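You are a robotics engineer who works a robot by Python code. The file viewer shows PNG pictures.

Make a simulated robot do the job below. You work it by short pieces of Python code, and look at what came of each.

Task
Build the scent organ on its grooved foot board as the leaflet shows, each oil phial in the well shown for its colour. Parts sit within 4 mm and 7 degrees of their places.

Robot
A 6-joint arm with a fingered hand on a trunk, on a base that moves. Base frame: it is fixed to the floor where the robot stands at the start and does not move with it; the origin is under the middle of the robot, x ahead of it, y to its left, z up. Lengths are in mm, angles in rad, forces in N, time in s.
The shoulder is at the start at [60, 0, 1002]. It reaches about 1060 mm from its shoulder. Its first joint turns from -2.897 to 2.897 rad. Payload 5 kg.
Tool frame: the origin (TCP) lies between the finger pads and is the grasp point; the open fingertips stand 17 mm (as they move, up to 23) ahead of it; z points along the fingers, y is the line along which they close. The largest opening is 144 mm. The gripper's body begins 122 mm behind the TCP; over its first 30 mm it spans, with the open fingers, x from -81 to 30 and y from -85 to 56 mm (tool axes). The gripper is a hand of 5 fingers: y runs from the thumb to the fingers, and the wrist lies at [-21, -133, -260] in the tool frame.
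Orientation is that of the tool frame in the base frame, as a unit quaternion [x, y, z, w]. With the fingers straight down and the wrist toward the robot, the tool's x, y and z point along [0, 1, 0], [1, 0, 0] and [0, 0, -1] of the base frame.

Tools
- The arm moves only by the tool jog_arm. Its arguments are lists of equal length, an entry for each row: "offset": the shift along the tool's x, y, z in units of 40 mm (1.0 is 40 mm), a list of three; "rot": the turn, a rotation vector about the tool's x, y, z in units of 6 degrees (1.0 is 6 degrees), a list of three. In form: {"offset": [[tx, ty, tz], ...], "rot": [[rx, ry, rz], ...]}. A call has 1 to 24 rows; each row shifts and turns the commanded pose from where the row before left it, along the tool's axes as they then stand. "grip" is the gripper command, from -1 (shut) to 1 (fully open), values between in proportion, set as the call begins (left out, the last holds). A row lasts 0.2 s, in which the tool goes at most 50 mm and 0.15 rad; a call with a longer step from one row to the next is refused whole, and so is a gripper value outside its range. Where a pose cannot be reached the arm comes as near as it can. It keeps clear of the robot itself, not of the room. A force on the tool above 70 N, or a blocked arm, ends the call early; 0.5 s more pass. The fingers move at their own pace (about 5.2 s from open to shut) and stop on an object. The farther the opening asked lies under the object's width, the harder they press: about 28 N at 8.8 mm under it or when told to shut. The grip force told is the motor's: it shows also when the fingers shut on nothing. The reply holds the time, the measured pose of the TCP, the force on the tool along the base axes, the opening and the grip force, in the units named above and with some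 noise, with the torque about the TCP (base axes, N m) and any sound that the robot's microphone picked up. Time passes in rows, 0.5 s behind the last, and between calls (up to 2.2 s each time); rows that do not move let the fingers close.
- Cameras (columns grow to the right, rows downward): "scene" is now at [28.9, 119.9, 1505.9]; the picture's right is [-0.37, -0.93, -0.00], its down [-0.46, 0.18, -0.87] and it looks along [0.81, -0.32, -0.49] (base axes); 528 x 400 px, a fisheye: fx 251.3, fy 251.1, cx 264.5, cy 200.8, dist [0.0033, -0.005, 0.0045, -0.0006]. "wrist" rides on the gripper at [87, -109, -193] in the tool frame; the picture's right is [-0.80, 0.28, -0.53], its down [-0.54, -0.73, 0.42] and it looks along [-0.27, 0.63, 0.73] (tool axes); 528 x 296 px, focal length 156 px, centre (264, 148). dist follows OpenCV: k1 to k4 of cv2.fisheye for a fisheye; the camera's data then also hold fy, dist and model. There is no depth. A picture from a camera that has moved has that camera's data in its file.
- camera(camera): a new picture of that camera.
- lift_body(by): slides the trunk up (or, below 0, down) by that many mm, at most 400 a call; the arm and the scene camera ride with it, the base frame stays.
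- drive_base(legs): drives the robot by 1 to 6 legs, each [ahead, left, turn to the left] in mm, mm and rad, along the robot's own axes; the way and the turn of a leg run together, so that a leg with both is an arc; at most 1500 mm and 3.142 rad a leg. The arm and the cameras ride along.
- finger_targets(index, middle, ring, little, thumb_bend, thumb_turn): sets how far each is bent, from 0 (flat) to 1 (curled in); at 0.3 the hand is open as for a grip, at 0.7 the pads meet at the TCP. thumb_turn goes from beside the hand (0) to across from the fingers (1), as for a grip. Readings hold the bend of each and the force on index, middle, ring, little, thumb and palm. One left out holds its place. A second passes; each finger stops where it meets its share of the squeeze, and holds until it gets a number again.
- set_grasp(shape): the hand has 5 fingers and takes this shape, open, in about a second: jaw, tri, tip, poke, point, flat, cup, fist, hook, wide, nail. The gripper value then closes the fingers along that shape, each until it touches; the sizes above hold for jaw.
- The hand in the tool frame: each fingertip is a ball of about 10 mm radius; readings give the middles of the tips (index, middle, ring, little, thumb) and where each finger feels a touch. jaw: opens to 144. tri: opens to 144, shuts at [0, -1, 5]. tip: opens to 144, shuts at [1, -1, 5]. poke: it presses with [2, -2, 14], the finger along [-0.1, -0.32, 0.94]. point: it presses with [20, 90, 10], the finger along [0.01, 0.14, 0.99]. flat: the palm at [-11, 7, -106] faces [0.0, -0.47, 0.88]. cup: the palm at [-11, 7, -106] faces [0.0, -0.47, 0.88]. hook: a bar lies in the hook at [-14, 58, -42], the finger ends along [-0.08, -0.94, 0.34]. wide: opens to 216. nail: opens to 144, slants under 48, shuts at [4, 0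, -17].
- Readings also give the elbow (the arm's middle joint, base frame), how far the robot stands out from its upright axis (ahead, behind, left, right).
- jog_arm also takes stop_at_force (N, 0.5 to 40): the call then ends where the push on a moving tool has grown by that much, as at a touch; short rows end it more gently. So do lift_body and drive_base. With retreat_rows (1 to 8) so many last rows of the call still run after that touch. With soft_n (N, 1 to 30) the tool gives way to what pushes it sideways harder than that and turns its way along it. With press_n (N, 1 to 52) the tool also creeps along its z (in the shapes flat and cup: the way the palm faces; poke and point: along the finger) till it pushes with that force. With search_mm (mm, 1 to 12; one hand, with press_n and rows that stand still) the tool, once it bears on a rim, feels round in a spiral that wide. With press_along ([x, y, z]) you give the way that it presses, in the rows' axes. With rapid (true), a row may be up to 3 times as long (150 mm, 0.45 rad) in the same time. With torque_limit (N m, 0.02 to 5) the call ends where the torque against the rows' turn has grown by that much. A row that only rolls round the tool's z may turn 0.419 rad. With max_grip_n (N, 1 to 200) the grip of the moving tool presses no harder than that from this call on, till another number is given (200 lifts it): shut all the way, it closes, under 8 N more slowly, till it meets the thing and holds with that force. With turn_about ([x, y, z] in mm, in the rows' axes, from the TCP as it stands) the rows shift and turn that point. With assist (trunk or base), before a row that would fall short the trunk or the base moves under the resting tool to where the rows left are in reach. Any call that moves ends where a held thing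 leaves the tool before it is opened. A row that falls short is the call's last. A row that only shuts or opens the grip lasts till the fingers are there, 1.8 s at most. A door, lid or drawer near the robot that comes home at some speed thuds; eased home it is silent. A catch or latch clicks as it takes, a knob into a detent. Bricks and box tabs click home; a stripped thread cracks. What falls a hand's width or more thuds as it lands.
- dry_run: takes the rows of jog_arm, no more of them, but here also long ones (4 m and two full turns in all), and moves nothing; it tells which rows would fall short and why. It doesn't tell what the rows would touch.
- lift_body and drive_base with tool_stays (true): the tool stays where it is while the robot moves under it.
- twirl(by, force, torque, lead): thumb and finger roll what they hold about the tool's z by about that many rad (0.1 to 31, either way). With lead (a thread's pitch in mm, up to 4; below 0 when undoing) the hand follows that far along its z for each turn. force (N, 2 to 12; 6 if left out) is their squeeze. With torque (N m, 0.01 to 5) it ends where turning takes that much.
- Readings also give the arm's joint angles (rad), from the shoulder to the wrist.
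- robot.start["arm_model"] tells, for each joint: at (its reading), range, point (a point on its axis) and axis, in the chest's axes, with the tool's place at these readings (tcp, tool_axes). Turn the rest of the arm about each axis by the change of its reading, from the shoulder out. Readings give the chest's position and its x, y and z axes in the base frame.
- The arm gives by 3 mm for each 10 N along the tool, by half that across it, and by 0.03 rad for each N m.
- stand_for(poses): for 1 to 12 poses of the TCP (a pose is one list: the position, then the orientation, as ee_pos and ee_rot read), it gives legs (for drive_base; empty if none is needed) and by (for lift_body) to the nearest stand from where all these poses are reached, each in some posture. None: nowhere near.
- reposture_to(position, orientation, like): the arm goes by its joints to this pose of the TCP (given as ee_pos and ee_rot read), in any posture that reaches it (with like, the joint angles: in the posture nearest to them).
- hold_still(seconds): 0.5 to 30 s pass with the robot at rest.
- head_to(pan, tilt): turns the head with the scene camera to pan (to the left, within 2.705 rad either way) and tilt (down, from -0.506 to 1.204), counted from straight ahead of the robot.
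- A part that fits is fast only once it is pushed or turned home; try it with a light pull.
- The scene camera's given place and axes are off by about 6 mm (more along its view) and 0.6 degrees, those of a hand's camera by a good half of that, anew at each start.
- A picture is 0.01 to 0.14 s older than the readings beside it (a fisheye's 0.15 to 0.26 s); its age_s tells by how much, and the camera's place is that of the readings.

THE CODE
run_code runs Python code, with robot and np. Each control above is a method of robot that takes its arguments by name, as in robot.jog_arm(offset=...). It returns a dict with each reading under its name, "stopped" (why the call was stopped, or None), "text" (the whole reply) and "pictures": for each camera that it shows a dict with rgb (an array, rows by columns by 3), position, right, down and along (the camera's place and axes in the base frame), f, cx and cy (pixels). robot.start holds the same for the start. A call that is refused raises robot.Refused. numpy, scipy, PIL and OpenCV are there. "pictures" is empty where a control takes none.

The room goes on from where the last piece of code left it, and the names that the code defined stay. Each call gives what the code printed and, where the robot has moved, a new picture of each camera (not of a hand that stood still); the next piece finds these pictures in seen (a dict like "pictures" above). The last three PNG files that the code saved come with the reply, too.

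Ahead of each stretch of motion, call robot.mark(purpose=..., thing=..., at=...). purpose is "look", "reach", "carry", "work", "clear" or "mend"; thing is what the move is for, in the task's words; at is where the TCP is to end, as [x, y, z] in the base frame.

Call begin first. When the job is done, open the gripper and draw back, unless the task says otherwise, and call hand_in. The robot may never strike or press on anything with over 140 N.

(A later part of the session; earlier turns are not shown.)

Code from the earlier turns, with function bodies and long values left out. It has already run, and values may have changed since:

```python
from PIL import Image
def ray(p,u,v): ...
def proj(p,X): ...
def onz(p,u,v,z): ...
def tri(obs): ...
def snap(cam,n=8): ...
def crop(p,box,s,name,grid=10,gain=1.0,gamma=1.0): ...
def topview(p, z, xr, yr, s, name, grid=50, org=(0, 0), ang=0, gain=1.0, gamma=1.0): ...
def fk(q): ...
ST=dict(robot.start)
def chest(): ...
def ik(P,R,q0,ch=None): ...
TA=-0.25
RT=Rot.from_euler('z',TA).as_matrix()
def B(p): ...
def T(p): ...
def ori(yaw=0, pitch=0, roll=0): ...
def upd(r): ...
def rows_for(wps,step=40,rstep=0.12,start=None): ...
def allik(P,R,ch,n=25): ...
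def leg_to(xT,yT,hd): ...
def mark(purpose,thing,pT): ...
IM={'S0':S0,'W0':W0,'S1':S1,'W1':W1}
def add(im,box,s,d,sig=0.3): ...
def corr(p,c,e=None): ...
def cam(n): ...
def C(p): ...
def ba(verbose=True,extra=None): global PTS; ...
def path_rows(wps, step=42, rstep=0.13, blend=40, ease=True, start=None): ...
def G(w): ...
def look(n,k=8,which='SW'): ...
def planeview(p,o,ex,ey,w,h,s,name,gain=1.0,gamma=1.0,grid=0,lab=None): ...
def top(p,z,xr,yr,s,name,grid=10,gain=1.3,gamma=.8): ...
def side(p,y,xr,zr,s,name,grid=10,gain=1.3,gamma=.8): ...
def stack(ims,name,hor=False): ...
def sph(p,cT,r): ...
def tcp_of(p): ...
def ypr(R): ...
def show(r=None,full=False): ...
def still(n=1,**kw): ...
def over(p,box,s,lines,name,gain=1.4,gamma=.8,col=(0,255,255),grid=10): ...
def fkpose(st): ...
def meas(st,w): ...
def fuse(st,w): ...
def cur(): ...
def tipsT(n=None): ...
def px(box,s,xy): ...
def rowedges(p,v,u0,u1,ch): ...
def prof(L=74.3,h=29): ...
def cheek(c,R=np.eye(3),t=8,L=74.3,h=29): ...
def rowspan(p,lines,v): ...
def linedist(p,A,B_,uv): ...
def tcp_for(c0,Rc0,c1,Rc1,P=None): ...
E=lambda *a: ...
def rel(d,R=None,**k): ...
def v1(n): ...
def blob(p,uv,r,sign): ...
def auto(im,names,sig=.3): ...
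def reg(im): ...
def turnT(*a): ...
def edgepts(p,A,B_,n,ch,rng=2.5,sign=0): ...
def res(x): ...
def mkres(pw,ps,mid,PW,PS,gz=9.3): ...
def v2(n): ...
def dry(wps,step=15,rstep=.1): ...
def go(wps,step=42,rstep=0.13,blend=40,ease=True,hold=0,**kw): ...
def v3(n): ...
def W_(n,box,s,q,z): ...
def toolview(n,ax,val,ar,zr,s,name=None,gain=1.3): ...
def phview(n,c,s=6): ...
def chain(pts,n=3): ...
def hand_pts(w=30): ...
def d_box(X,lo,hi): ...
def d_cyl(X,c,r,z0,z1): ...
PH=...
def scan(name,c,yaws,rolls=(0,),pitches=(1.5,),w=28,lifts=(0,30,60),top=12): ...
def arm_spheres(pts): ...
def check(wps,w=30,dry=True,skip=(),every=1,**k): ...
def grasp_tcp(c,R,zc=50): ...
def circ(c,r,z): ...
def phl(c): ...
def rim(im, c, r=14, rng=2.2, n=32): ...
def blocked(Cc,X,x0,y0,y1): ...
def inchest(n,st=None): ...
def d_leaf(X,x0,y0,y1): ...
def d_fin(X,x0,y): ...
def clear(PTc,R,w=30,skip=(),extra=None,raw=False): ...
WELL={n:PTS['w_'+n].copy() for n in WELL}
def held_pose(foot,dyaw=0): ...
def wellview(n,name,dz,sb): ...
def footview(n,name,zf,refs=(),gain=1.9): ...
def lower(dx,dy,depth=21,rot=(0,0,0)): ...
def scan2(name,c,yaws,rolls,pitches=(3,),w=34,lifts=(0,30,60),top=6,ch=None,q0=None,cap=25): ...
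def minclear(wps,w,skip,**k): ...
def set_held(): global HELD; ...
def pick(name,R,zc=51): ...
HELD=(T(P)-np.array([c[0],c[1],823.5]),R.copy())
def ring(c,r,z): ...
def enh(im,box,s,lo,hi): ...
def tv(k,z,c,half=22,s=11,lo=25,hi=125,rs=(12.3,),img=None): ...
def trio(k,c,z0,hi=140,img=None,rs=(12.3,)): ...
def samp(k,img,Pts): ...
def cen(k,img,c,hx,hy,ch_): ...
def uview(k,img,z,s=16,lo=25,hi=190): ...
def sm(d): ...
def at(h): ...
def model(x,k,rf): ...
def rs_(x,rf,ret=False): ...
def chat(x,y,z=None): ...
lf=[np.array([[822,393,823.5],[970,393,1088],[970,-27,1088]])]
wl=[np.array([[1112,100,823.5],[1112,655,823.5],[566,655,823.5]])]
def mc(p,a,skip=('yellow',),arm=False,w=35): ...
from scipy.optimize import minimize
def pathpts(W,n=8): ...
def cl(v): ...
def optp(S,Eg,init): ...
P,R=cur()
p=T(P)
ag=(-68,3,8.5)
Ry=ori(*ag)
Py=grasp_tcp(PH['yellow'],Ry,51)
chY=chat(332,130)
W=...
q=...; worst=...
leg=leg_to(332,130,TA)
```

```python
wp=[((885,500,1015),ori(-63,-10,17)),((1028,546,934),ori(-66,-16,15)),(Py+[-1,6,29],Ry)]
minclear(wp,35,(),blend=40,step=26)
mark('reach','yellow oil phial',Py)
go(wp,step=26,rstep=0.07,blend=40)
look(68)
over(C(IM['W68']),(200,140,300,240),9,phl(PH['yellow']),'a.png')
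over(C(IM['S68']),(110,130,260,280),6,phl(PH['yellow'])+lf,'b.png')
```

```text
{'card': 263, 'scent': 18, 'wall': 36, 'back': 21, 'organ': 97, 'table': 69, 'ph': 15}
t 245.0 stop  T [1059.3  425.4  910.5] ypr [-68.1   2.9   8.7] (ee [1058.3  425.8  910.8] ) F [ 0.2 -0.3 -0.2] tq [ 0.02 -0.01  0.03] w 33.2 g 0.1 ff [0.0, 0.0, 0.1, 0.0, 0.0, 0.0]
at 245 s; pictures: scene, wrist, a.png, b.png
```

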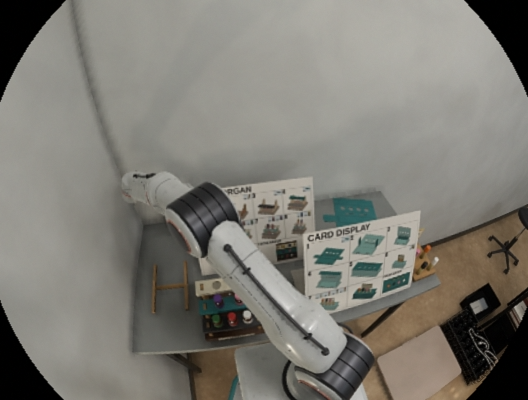

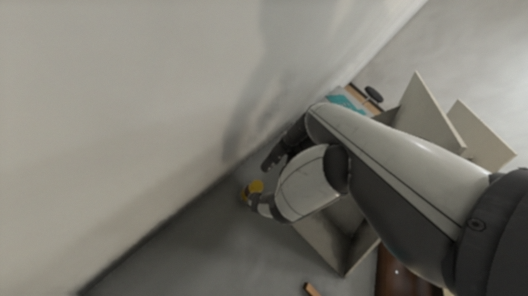

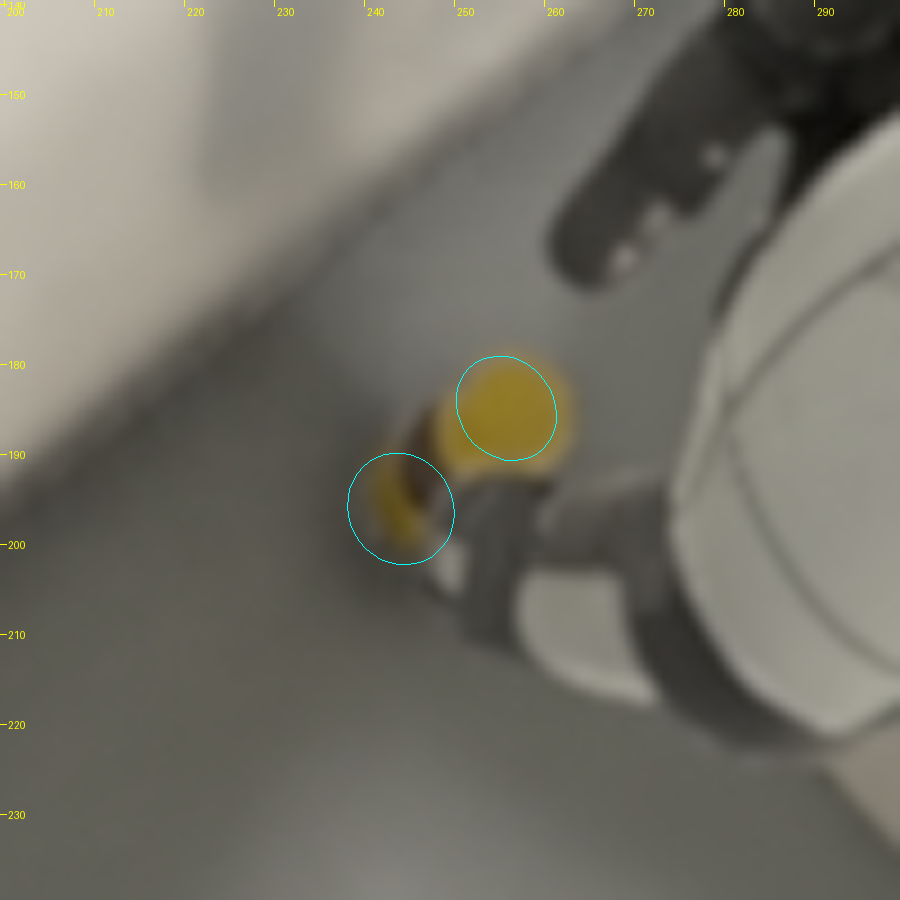

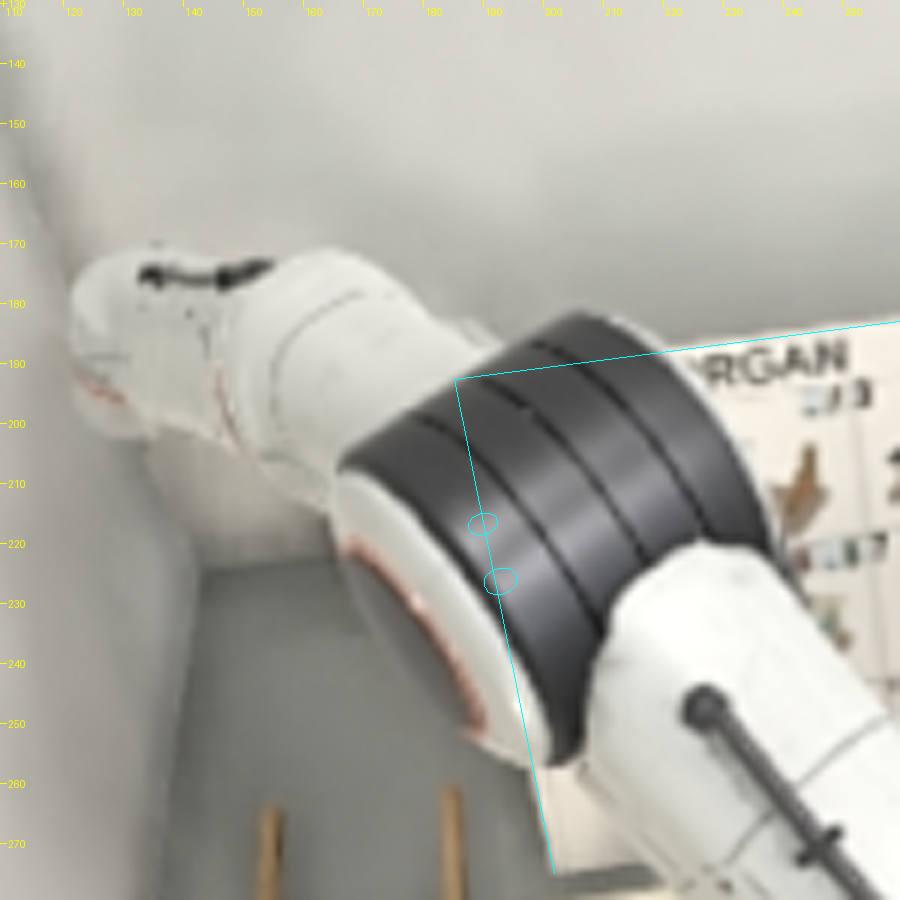

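```python
c=W_('W68',(200,140,300,240),9,(517,407),882.3); print(c)
PH['yellow']=(c[0],c[1],823.5)
Ry=ori(-68,4,8.5)
Py=grasp_tcp(PH['yellow'],Ry,52)
mark('reach','yellow oil phial',Py)
pick('yellow',Ry,52)
look(69,16)
over(C(IM['W69']),(200,140,300,240),9,phl(PH['yellow']),'a.png')
Image.fromarray(trio('W69',PH['yellow'],823.5,120)).save('b.png')
print(HELD[0])
```

```text
[1059.7  418.9  882.3]
t 246.9 stop  T [1058.3  417.   876.8] ypr [-68.    4.1   8.3] (ee [1057.7  417.   876.7] ) F [ 0.5 -0.2  0. ] tq [0.02 0.03 0.01] w 33.2 g 0.1 ff [0.0, 0.0, 0.1, 0.1, 0.0, 0.1]
t 248.9 stop  T [1058.3  417.   876.8] ypr [-68.1   4.1   8.3] (ee [1057.8  417.2  876.8] ) F [-0.2 -0.   0.1] tq [ 0.   -0.01 -0.01] w 16.7 g 8.4 ff [7.3, 0.0, 0.0, 0.0, 7.2, 0.1]
   touch [[2.1, 9.2, 4.4], None, None, None, [1.9, -11.8, 5.2]]
[1.2, 17.0, 6.1] [-0.1, -20.6, 3.9]
[-2.113 -1.903 53.322]
at 249 s; pictures: scene, wrist, a.png, b.png
```

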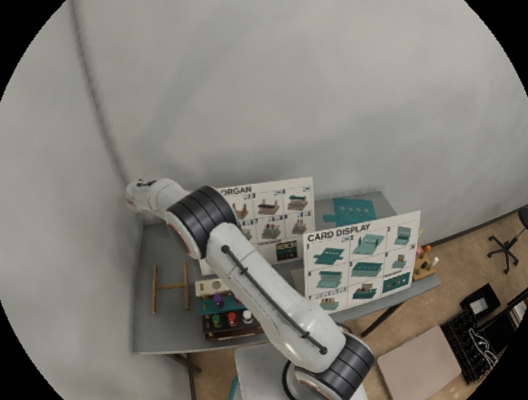

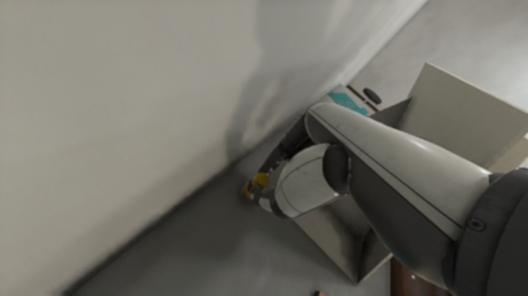

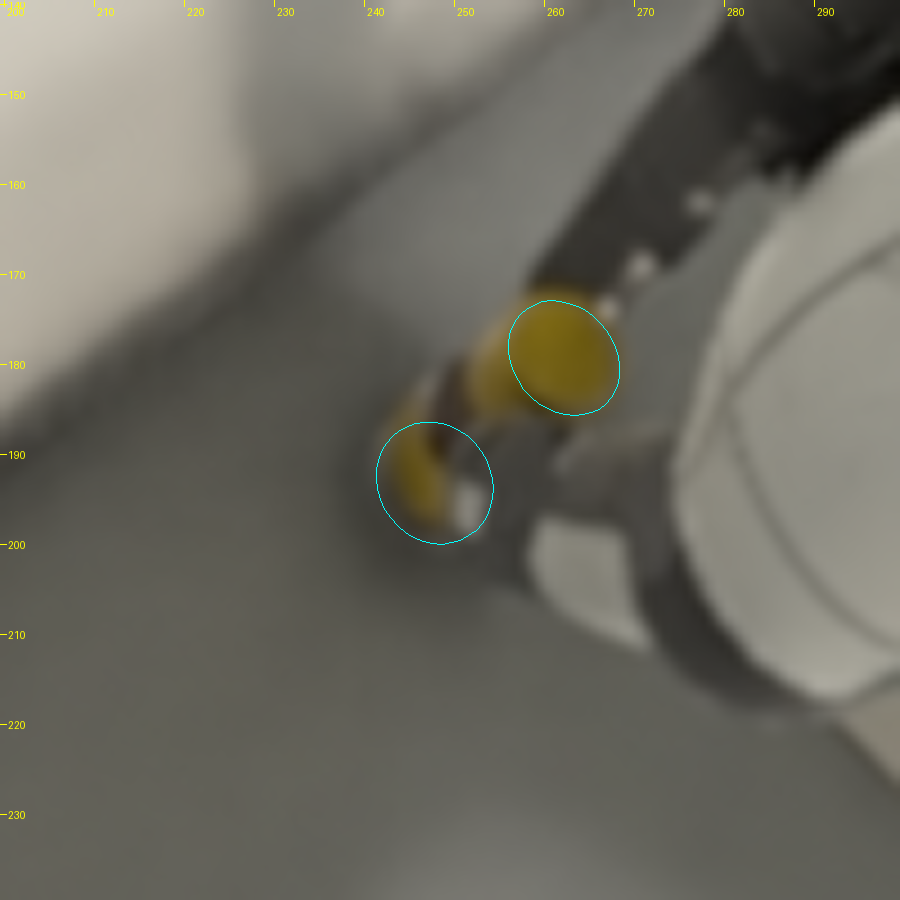

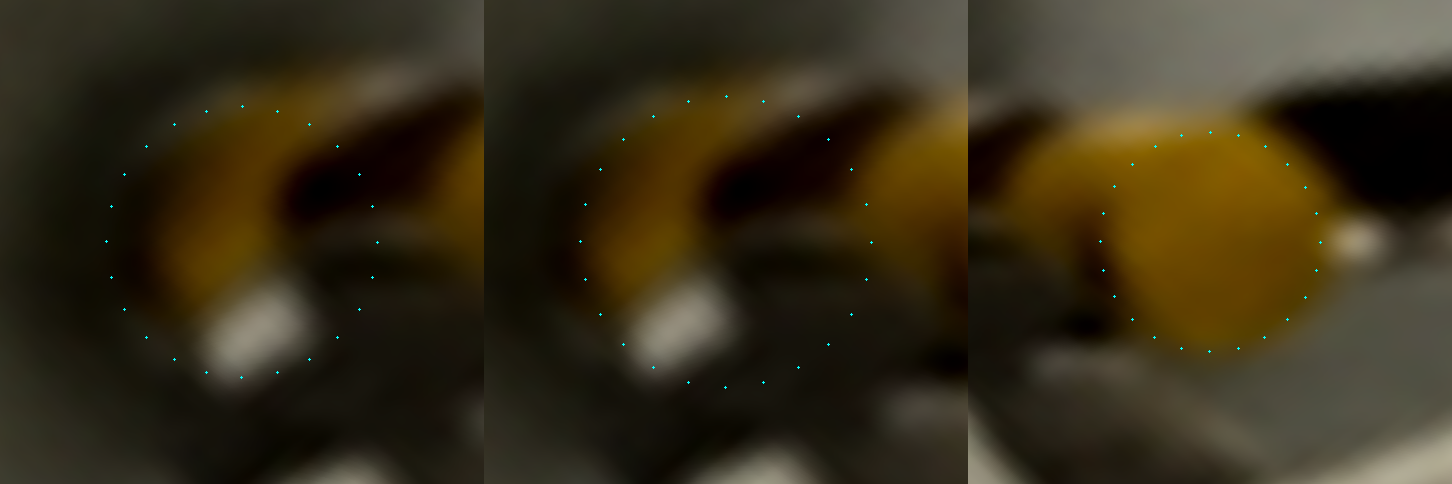

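```python
P,R=cur(); p=T(P)
HELD=(p-np.array([1060.6,418.4,823.5]),R.copy())
Ph,Rh=held_pose(WELL['yellow']+[0,0,6],dyaw=6); print(Ph,ypr(Rh))
wp=[(p+[-1,4,24],R),((1028,544,942),ori(-66,-15,14)),((885,500,1025),ori(-63,-9,14)),((770,395,1065),Rh),(Ph+[0,0,45],Rh),(Ph,Rh)]
check(wp,16,skip=('yellow',),blend=35,step=34,rstep=0.08)
print(clear(Ph+[0,0,-15],Rh,35,skip=('yellow',)))
print(dry([((885,500,1025),ori(-63,-9,14)),(Ph+[0,0,45],Rh),(Ph+[0,0,-20],Rh)],30))
```

```text
[711.627 332.325 999.425] [-62.063   4.129   8.289]
[1058.  420.  893.] [-0.64  0.95  1.11 -1.21  1.5   1.76] 0.0 elb [ 642.  312. 1298.] wr [ 947.  539. 1137.] scent 22 back 23
[1052.  443.  908.] [-0.65  0.93  1.1  -1.15  1.49  1.74] 0.0 elb [ 636.  312. 1307.] wr [ 942.  546. 1160.] scent 20 back 28
[1046.  470.  917.] [-0.66  0.91  1.09 -1.07  1.46  1.74] 0.0 elb [ 631.  313. 1313.] wr [ 938.  553. 1177.] scent 25 back 33
[1039.  498.  927.] [-0.68  0.89  1.08 -0.99  1.42  1.74] 0.0 elb [ 626.  314. 1318.] wr [ 933.  559. 1193.] scent 33 wall 38 back 38
[1031.  525.  936.] [-0.69  0.87  1.08 -0.91  1.39  1.75] 0.0 elb [ 621.  314. 1324.] wr [ 927.  564. 1207.] scent 42 wall 33 back 44
[1016.  537.  949.] [-0.7   0.81  1.14 -0.87  1.35  1.77] 0.0 elb [ 610.  309. 1340.] wr [ 912.  563. 1221.] scent 42 wall 33
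[990. 532. 964.] [-0.73  0.73  1.25 -0.89  1.34  1.81] 0.0 elb [ 591.  303. 1363.] wr [ 884.  563. 1235.] scent 36 wall 33
[962. 524. 980.] [-0.75  0.64  1.36 -0.91  1.34  1.84] 0.0 elb [ 569.  292. 1387.] wr [ 853.  558. 1250.] scent 39 wall 37
[934. 515. 997.] [-0.78  0.55  1.47 -0.94  1.35  1.86] 0.0 elb [ 548.  281. 1407.] wr [ 822.  553. 1265.] scent 43 wall 41
[ 906.  506. 1013.] [-0.81  0.47  1.56 -0.96  1.37  1.88] 0.0 elb [ 526.  268. 1424.] wr [ 791.  548. 1279.]
[ 879.  492. 1026.] [-0.84  0.39  1.64 -0.99  1.39  1.89] 0.0 elb [ 506.  254. 1439.] wr [ 762.  541. 1290.]
[ 855.  472. 1035.] [-0.87  0.32  1.72 -1.04  1.45  1.89] 0.0 elb [ 490.  241. 1449.] wr [ 737.  534. 1297.]
[ 831.  451. 1044.] [-0.9   0.26  1.79 -1.09  1.5   1.89] 0.0 elb [ 473.  227. 1458.] wr [ 711.  525. 1301.]
[ 807.  429. 1052.] [-0.92  0.2   1.87 -1.13  1.56  1.88] 0.0 elb [ 458.  213. 1465.] wr [ 686.  516. 1305.]
[ 783.  407. 1060.] [-0.96  0.14  1.94 -1.18  1.62  1.86] 0.0 elb [ 443.  198. 1471.] wr [ 661.  506. 1307.]
[ 760.  384. 1060.] [-0.98  0.07  2.03 -1.2   1.65  1.87] 0.0 elb [ 428.  179. 1477.] wr [ 637.  490. 1304.]
[ 737.  360. 1054.] [-0.99 -0.01  2.13 -1.19  1.63  1.91] 0.0 elb [ 413.  157. 1480.] wr [ 615.  466. 1298.]
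[ 717.  338. 1043.] [-1.   -0.07  2.23 -1.18  1.6   1.95] 0.0 elb [ 400.  138. 1482.] wr [ 595.  445. 1287.]
[ 712.  332. 1016.] [-1.01 -0.05  2.28 -1.16  1.53  2.03] 0.0 elb [ 404.  144. 1482.] wr [ 589.  439. 1260.] ph 32
[712. 332. 999.] [-1.01 -0.02  2.3  -1.15  1.49  2.08] 0.0 elb [ 410.  153. 1481.] wr [ 589.  439. 1244.] ph 21
20 every row is in reach
{'card': 180, 'scent': 150, 'wall': 159, 'back': 363, 'organ': 29, 'table': 145, 'ph': 11}
every row is in reach
at 249 s; pictures: scene, wrist
```

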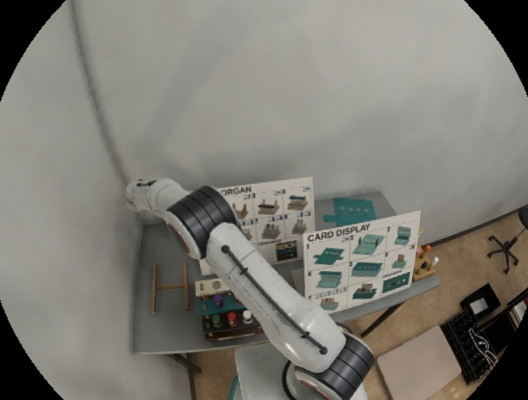

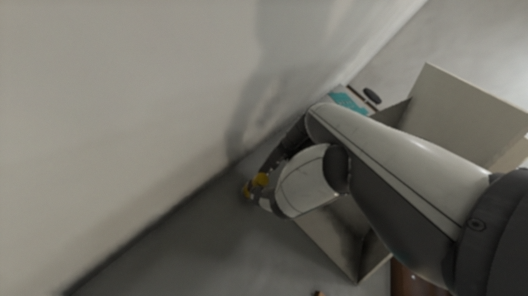

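```python
for dy_ in (0,6,12,18):
    a,b=held_pose(WELL['yellow']+[0,0,-9],dyaw=dy_); print(dy_,clear(a,b,32,skip=('yellow',))['ph'])
Ph,Rh=held_pose(WELL['yellow']+[0,-0.6,6],dyaw=10)
wp=[(p+[-1,4,24],R),((1028,544,942),ori(-66,-15,14)),((885,500,1025),ori(-63,-9,14)),((770,395,1065),Rh),(Ph+[0,0,45],Rh),(Ph,Rh)]
d_=dry([((885,500,1025),ori(-63,-9,14)),(Ph+[0,0,45],Rh),(Ph+[0,0,-20],Rh)],30); print(d_)
if 'every row' in d_:
    mark('carry','yellow oil phial',Ph+[0,0,-15])
    go(wp,step=32,rstep=0.075,blend=35)
    look(70,24)
    P,R=cur(); Rz=R@HELD[1].T
    ft=T(P-Rz@B(HELD[0])); print(ft)
    top(C(IM['W70']),939.9,(670,760),(230,410),8,'a.png')
    Image.fromarray(trio('W70',ft,ft[2],200)).save('b.png')
    over(C(IM['W70']),(210,160,285,230),13,[],'c.png')
```

```text
0 8
6 11
12 15
18 19
every row is in reach
t 254.2 stop  T [713.3 331.4 998.8] ypr [-58.1   4.    8.1] (ee [713.3 331.8 999.8] ) F [0.5 0.6 0.1] tq [0.01 0.   0.  ] w 16.7 g 8.1 ff [7.3, 0.0, 0.0, 0.1, 7.2, 0.0]
   touch [[2.2, 8.7, 4.6], None, None, None, [1.2, -11.9, 4.7]]
[715.142 333.174 945.493]
at 254 s; pictures: scene, wrist, a.png, b.png, c.png
```

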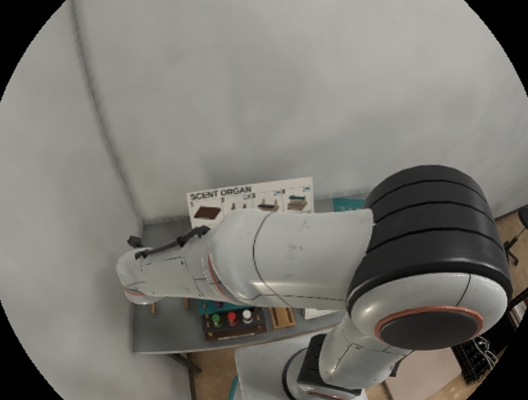

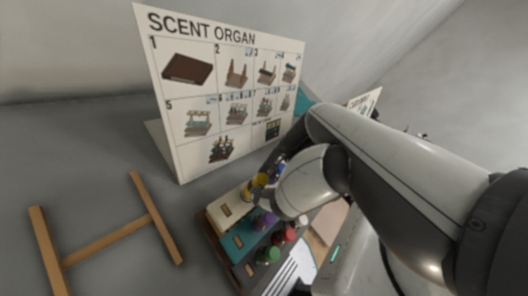

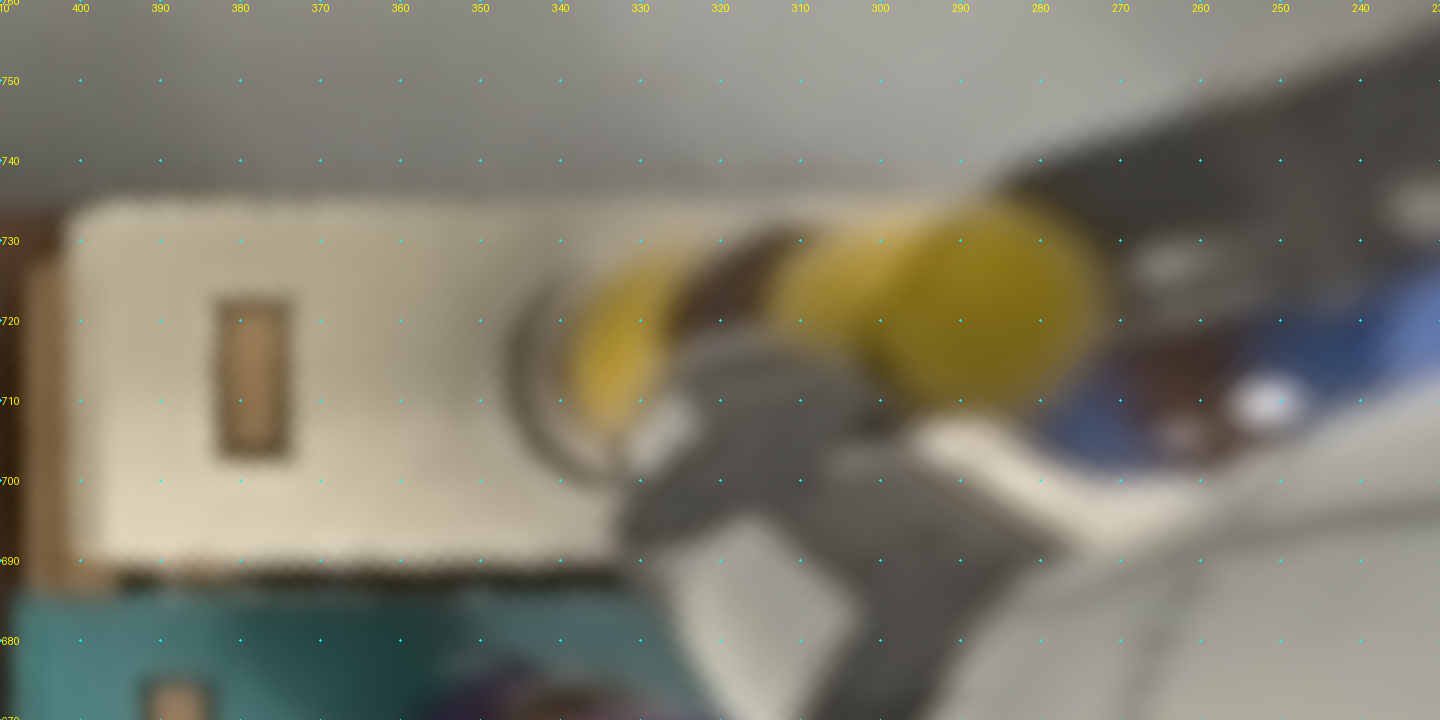

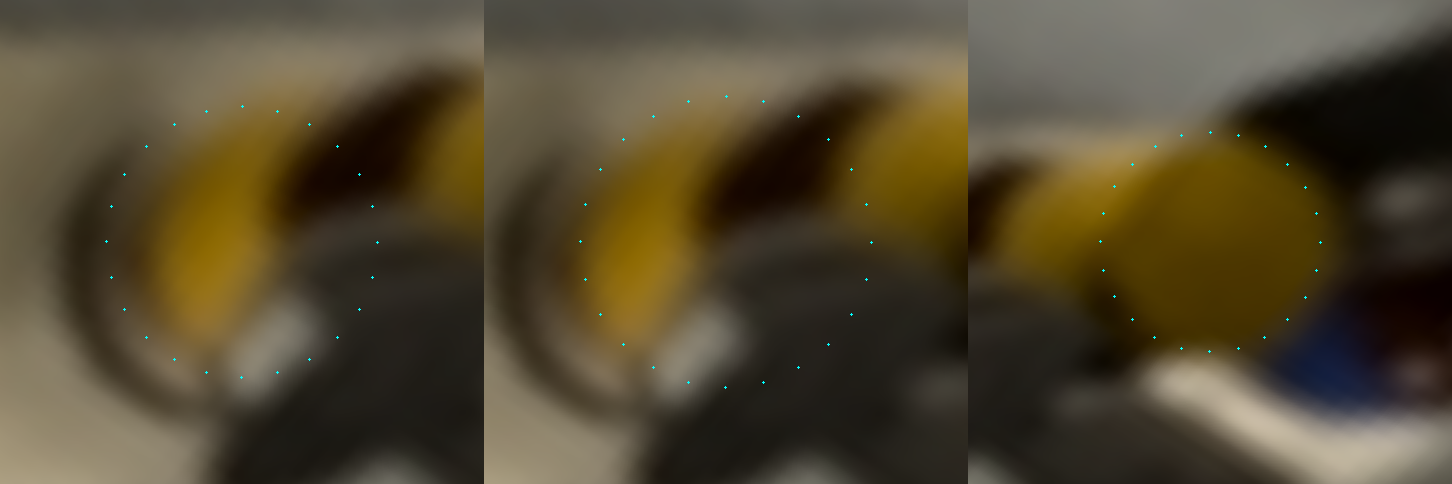

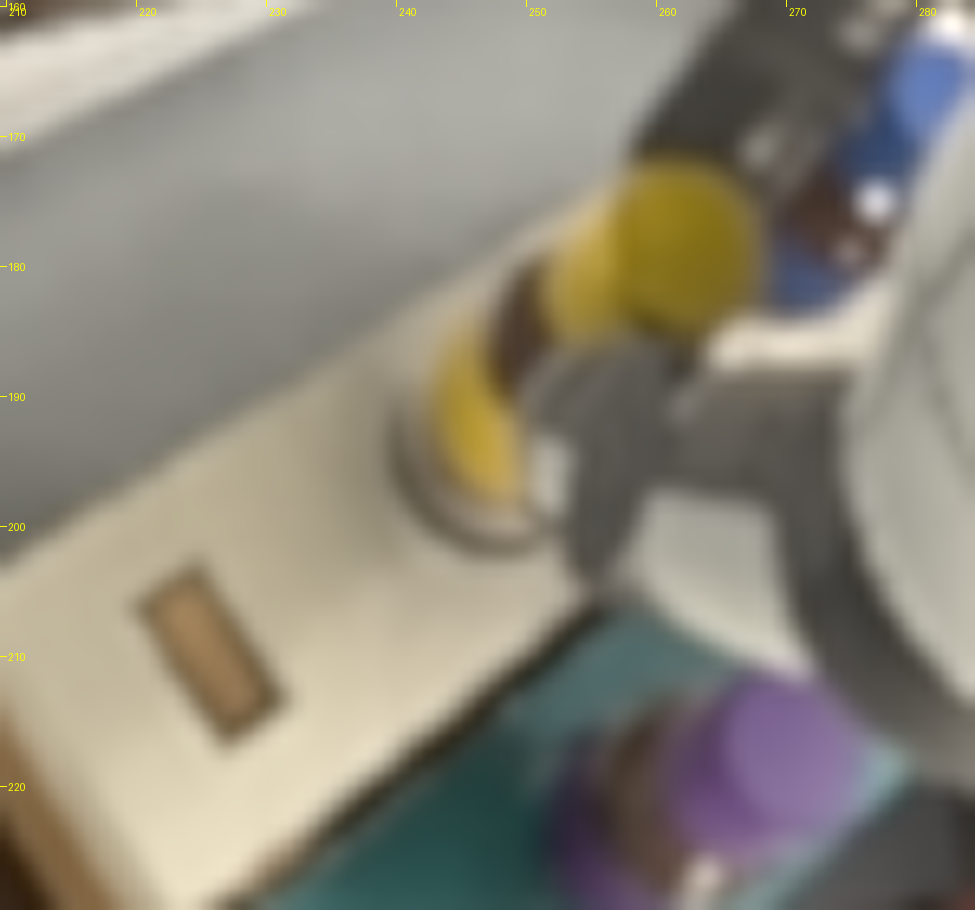

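```python
P,R=cur(); p=T(P)
d=np.array([-1.6,-0.2,0])
go([(p+d+[0,0,-1.5],R),(p+d+[0,0,-19],R)],step=1.8,rstep=0.02,blend=0.5,ease=False,stop_at_force=3.0)
look(71,16)
P,R=cur(); Rz=R@HELD[1].T
ft=T(P-Rz@B(HELD[0])); print(ft)
top(C(IM['W71']),939.9,(670,760),(230,410),8,'a.png')
over(C(IM['W71']),(210,160,285,230),13,[],'c.png')
```

```text
t 257.0 stop stopped in row 11: the force on the tool changed by as much as was asked; the commanded pose now lies on the row's line, as far along as the tool got T [710.7 330.8 983.7] ypr [-58.1   4.    8.2] (ee [710.8 331.5 983.8] ) F [-0.2  0.1  0.9] tq [ 0.04 -0.02 -0.02] w 16.7 g 8.2 ff [7.5, 0.0, 0.1, 0.1, 7.5, 0.1]
   touch [[1.2, 9.0, 5.1], None, None, None, [1.6, -12.1, 5.0]]
[712.63  332.652 930.411]
at 257 s; pictures: scene, wrist, a.png, c.png
```

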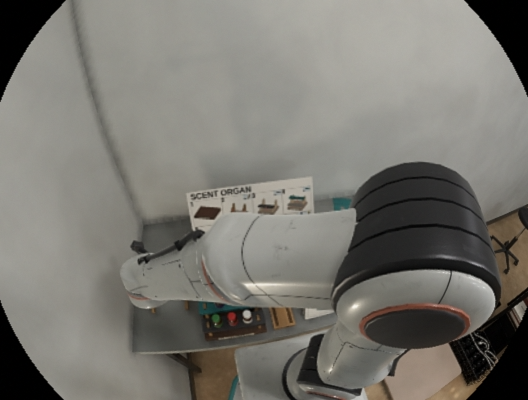

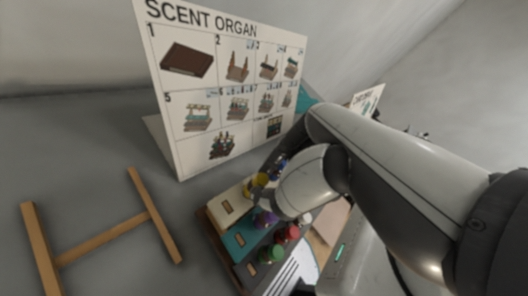

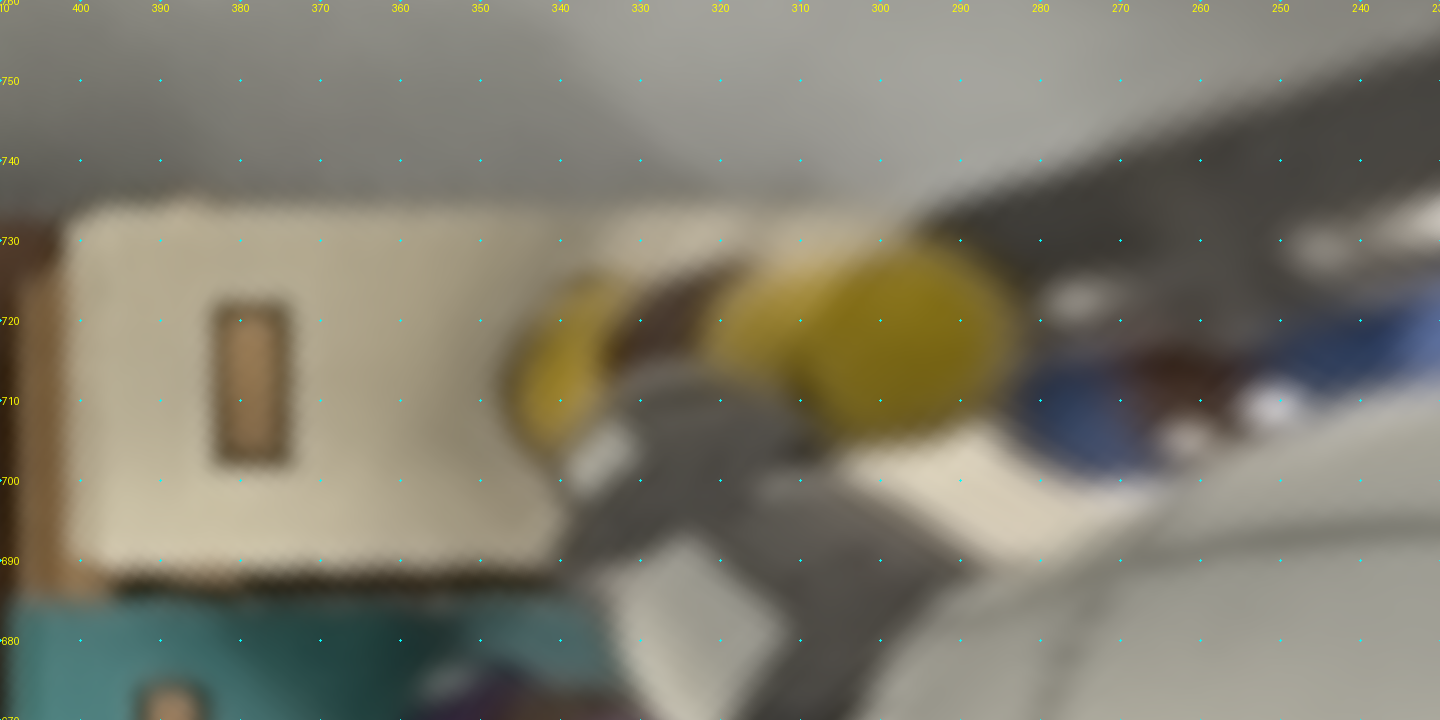

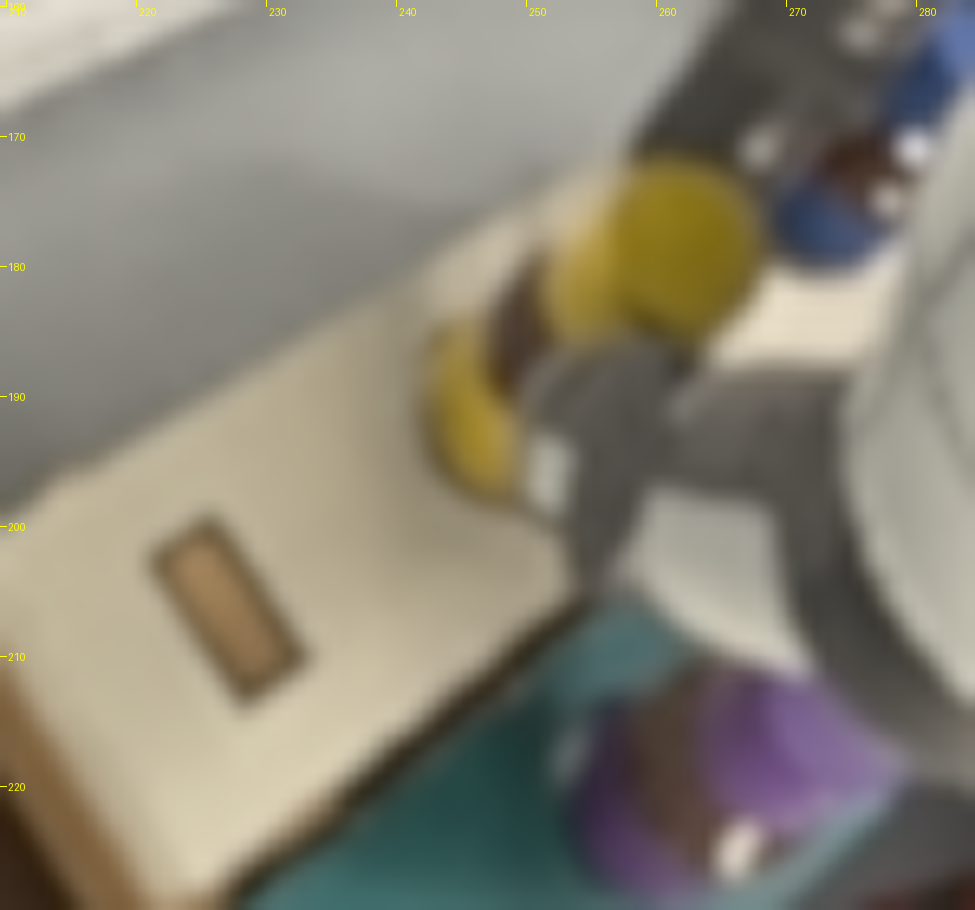

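```python
PH['yellow']=(712.8,333.2,930.8)
P,R=cur(); p=T(P)
Pe=np.array([770,190,1200.]); Re=ori(-35,0,12)
wp=[(p+[0,0,75],R),(Pe,Re)]
check(wp,33,skip=('yellow',),blend=40,step=30)
d_=dry(wp,30)
if 'every row' in d_:
    mark('clear','yellow oil phial',Pe)
    still(1,grip=G(33))
    rel([0,0,55],step=25)
    look(72)
    go([(p+[5,-10,100],R),(Pe,Re)],step=26,blend=30,grip=1.0,hold=4)
    look(73,16)
    over(C(IM['S73']),(170,170,330,350),6,[],'a.png')
    over(C(IM['W72']),(190,140,330,280),7,sum([phl(PH[n]) for n in PH],[]),'b.png')
    over(C(IM['W73']),(120,90,330,296),5,[],'c.png')
```

```text
[711. 331. 998.] [-1.01 -0.05  2.33 -1.16  1.43  2.06] 0.0 elb [ 402.  145. 1482.] wr [ 582.  428. 1242.] organ 43 ph 17
[ 711.  331. 1026.] [-1.01 -0.1   2.3  -1.17  1.51  1.97] 0.0 elb [ 393.  129. 1483.] wr [ 582.  428. 1271.] ph 34
[ 713.  326. 1052.] [-0.99 -0.15  2.28 -1.19  1.57  1.89] 0.0 elb [ 383.  115. 1483.] wr [ 584.  423. 1297.]
[ 718.  314. 1075.] [-0.96 -0.23  2.29 -1.2   1.56  1.8 ] 0.0 elb [ 366.   91. 1481.] wr [ 584.  402. 1320.]
[ 726.  295. 1094.] [-0.9  -0.32  2.31 -1.19  1.52  1.69] 0.0 elb [ 345.   68. 1475.] wr [ 588.  373. 1341.]
[ 734.  276. 1114.] [-0.82 -0.4   2.33 -1.17  1.47  1.57] 0.0 elb [ 321.   51. 1468.] wr [ 592.  343. 1361.]
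[ 742.  257. 1133.] [-0.74 -0.47  2.33 -1.13  1.41  1.44] 0.0 elb [ 297.   41. 1460.] wr [ 596.  312. 1381.]
[ 750.  238. 1152.] [-0.64 -0.53  2.32 -1.07  1.34  1.3 ] 0.0 elb [ 273.   39. 1452.] wr [ 602.  282. 1401.]
[ 758.  219. 1171.] [-0.52 -0.58  2.3  -0.98  1.27  1.14] 0.0 elb [ 252.   45. 1445.] wr [ 608.  251. 1421.]
[ 766.  200. 1190.] [-0.4  -0.6   2.27 -0.87  1.21  0.95] 0.0 elb [ 235.   59. 1440.] wr [ 614.  221. 1440.]
[ 770.  190. 1200.] [-0.34 -0.61  2.25 -0.8   1.18  0.86] 0.0 elb [ 229.   69. 1439.] wr [ 618.  205. 1450.]
11 every row is in reach
t 258.5 stop  T [710.7 330.8 983.7] ypr [-58.1   4.    8.2] (ee [710.8 331.4 983.7] ) F [-0.1 -0.1  0.2] tq [ 0.02 -0.01 -0.02] w 33.5 g 0.0 ff [0.1, 0.0, 0.1, 0.0, 0.0, 0.1]
t 259.6 stop  T [ 710.3  329.9 1038.5] ypr [-58.2   3.9   8.2] (ee [ 709.7  329.5 1038.3] ) F [ 0.8  0.2 -0.5] tq [ 0.03 -0.01 -0.01] w 33.5 g 0.1 ff [0.0, 0.1, 0.1, 0.1, 0.0, 0.0]
t 263.2 stop  T [ 770.3  191.3 1200.2] ypr [-34.7   0.1  12. ] (ee [ 770.3  190.6 1200.6] ) F [ 0.2 -0.1  0.2] tq [ 0.   -0.01  0.02] w 144.1 g 0.0 ff [0.0, 0.1, 0.1, 0.1, 0.0, 0.0]
at 263 s; pictures: scene, wrist, a.png, b.png, c.png
```

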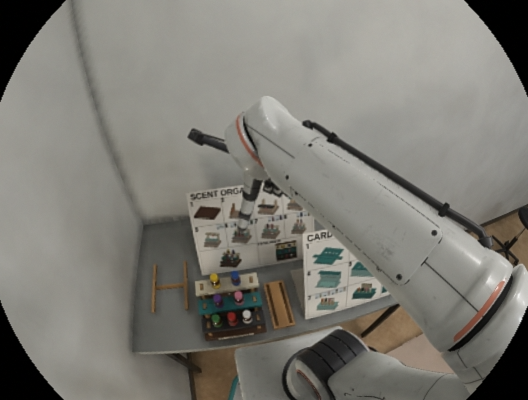

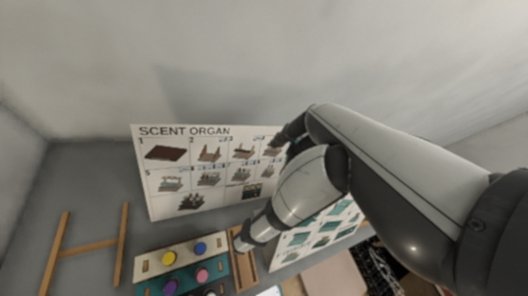

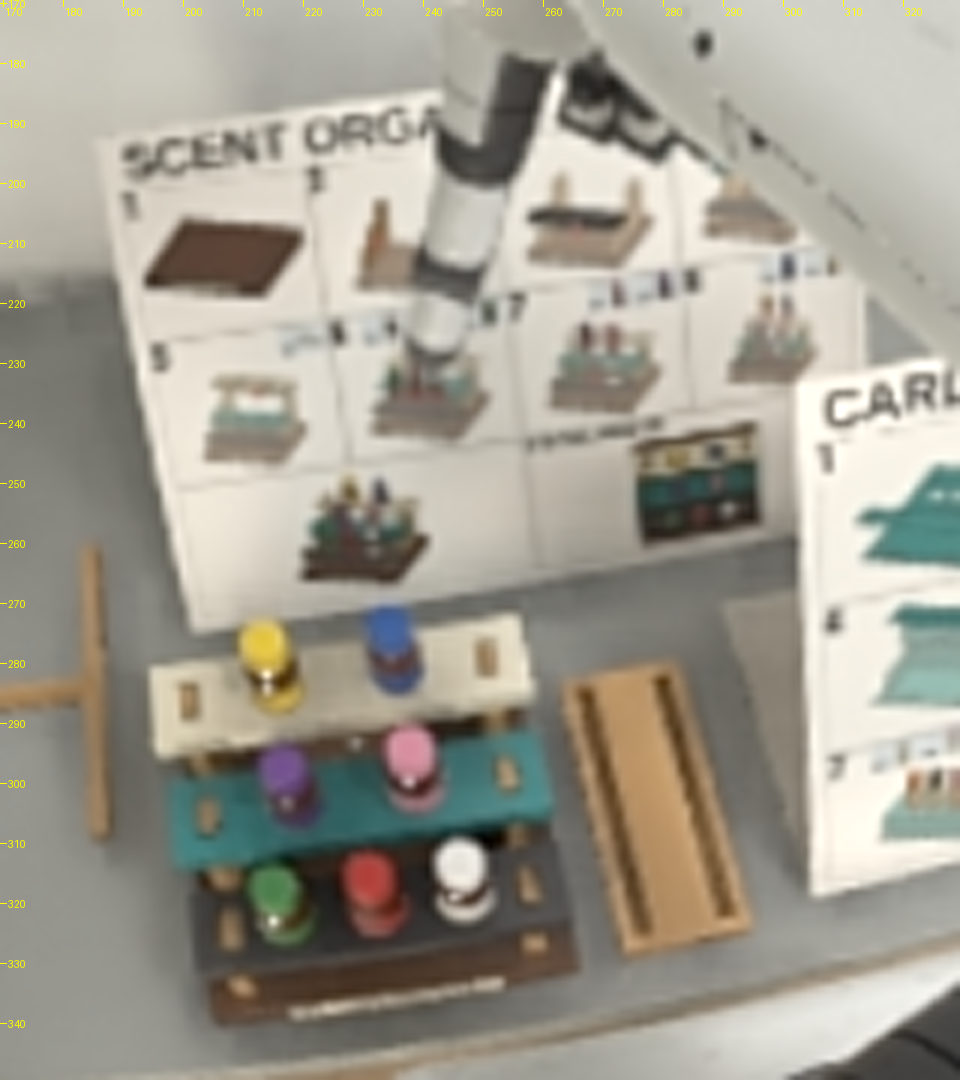

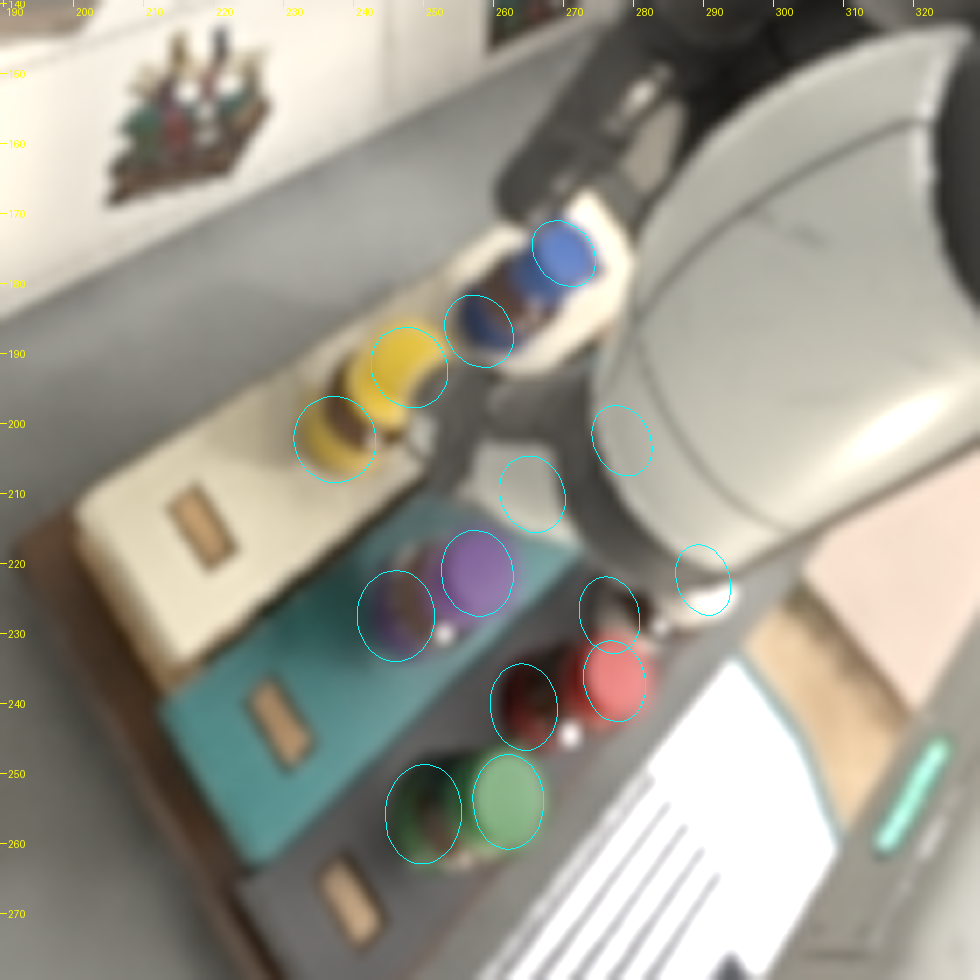

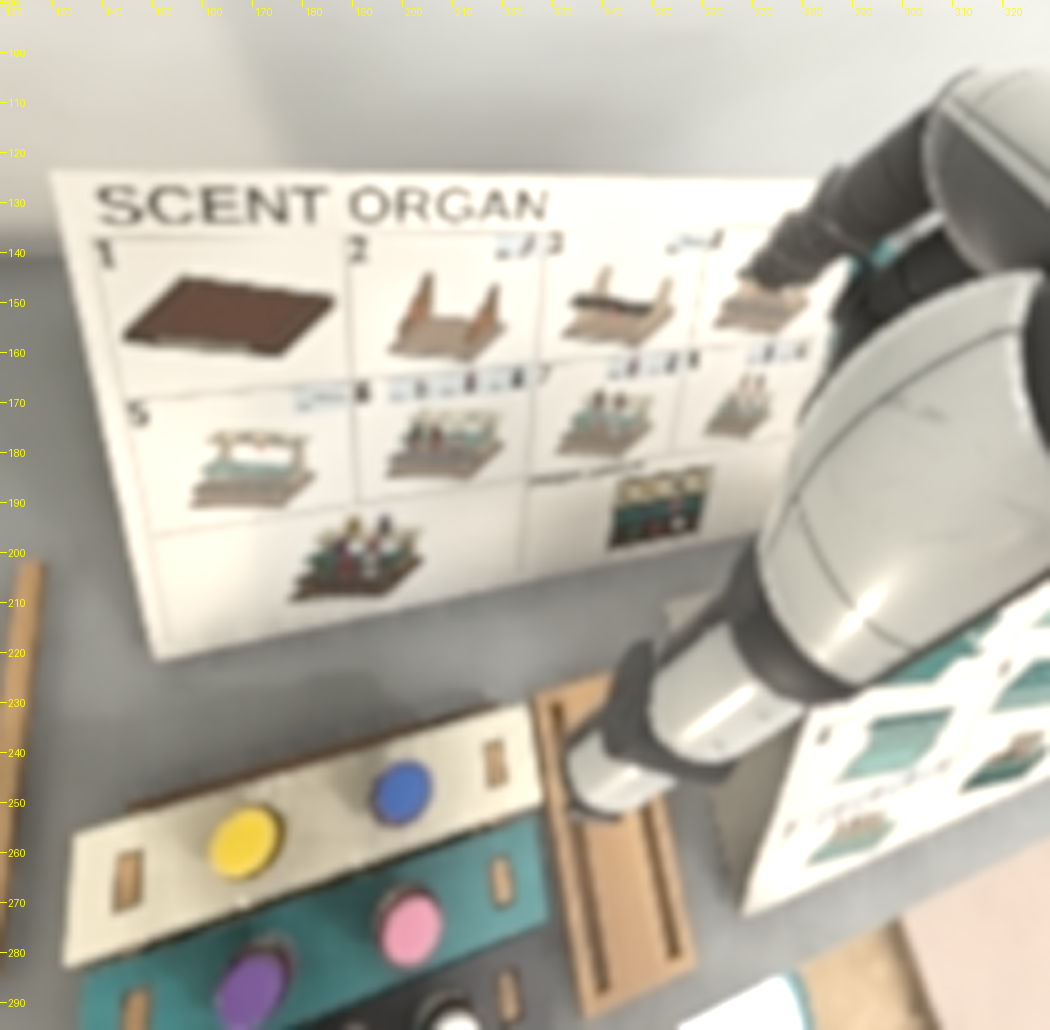

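```python
over(C(IM['S73']),(185,260,280,345),11,[ring(PH[n],10,PH[n][2]+58.8) for n in PH]+[ring(WELL[n],14,WELL[n][2]) for n in WELL],'a.png')
# leaflet's top-view panel, rectified, from the closest pictures
o0=np.array([822,0,823.5]); uu=np.array([148,0,264.5]); uu/=np.linalg.norm(uu)
A_,Y_=np.meshgrid(np.arange(95,0,-1/3),np.arange(150,15,-1/3),indexing='ij')
Pts=o0+A_[...,None]*uu+Y_[...,None]*np.array([0,1,0])
cand=[]
for k in IM:
    try:
        im=C(IM[k]); e=np.array(proj(im,Pts[[0,0,-1,-1],[0,-1,0,-1]]@RT.T)); e=e if e.shape==(4,2) else e.T
        h,w=im['rgb'].shape[:2]
        if (e[:,0]>0).all() and (e[:,0]<w).all() and (e[:,1]>0).all() and (e[:,1]<h).all() and (B(Pts[0,0])-im['position'])@np.array(im['along'])>0:
            a=samp(k,np.asarray(im['rgb'],float),Pts[::8,::8]); ref=samp('S73',np.asarray(IM['S73']['rgb'],float),Pts[::8,::8])
            cc=np.corrcoef(a.ravel(),ref.ravel())[0,1]
            if cc>0.75: cand.append((abs(np.linalg.det([e[1]-e[0],e[2]-e[0]])),k))
    except Exception as ex: pass
cand.sort(reverse=True); print(cand[:6])
t=[np.clip(255*(np.clip(samp(k,np.asarray(IM[k]['rgb'],float),Pts),0,255)/255)**0.7*1.25,0,255).astype(np.uint8) for _,k in cand[:6]]
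Image.fromarray(np.vstack([np.hstack(t[:3]),np.hstack(t[3:6])])).save('b.png')
```

```text
[(np.float64(7028.011797033451), 'W44'), (np.float64(7025.6695238358825), 'W43'), (np.float64(5516.508837025518), 'W42'), (np.float64(5198.887815577982), 'W45'), (np.float64(3313.1625657104373), 'W14'), (np.float64(3233.6299974337767), 'W13')]
at 263 s; pictures: a.png, b.png
```

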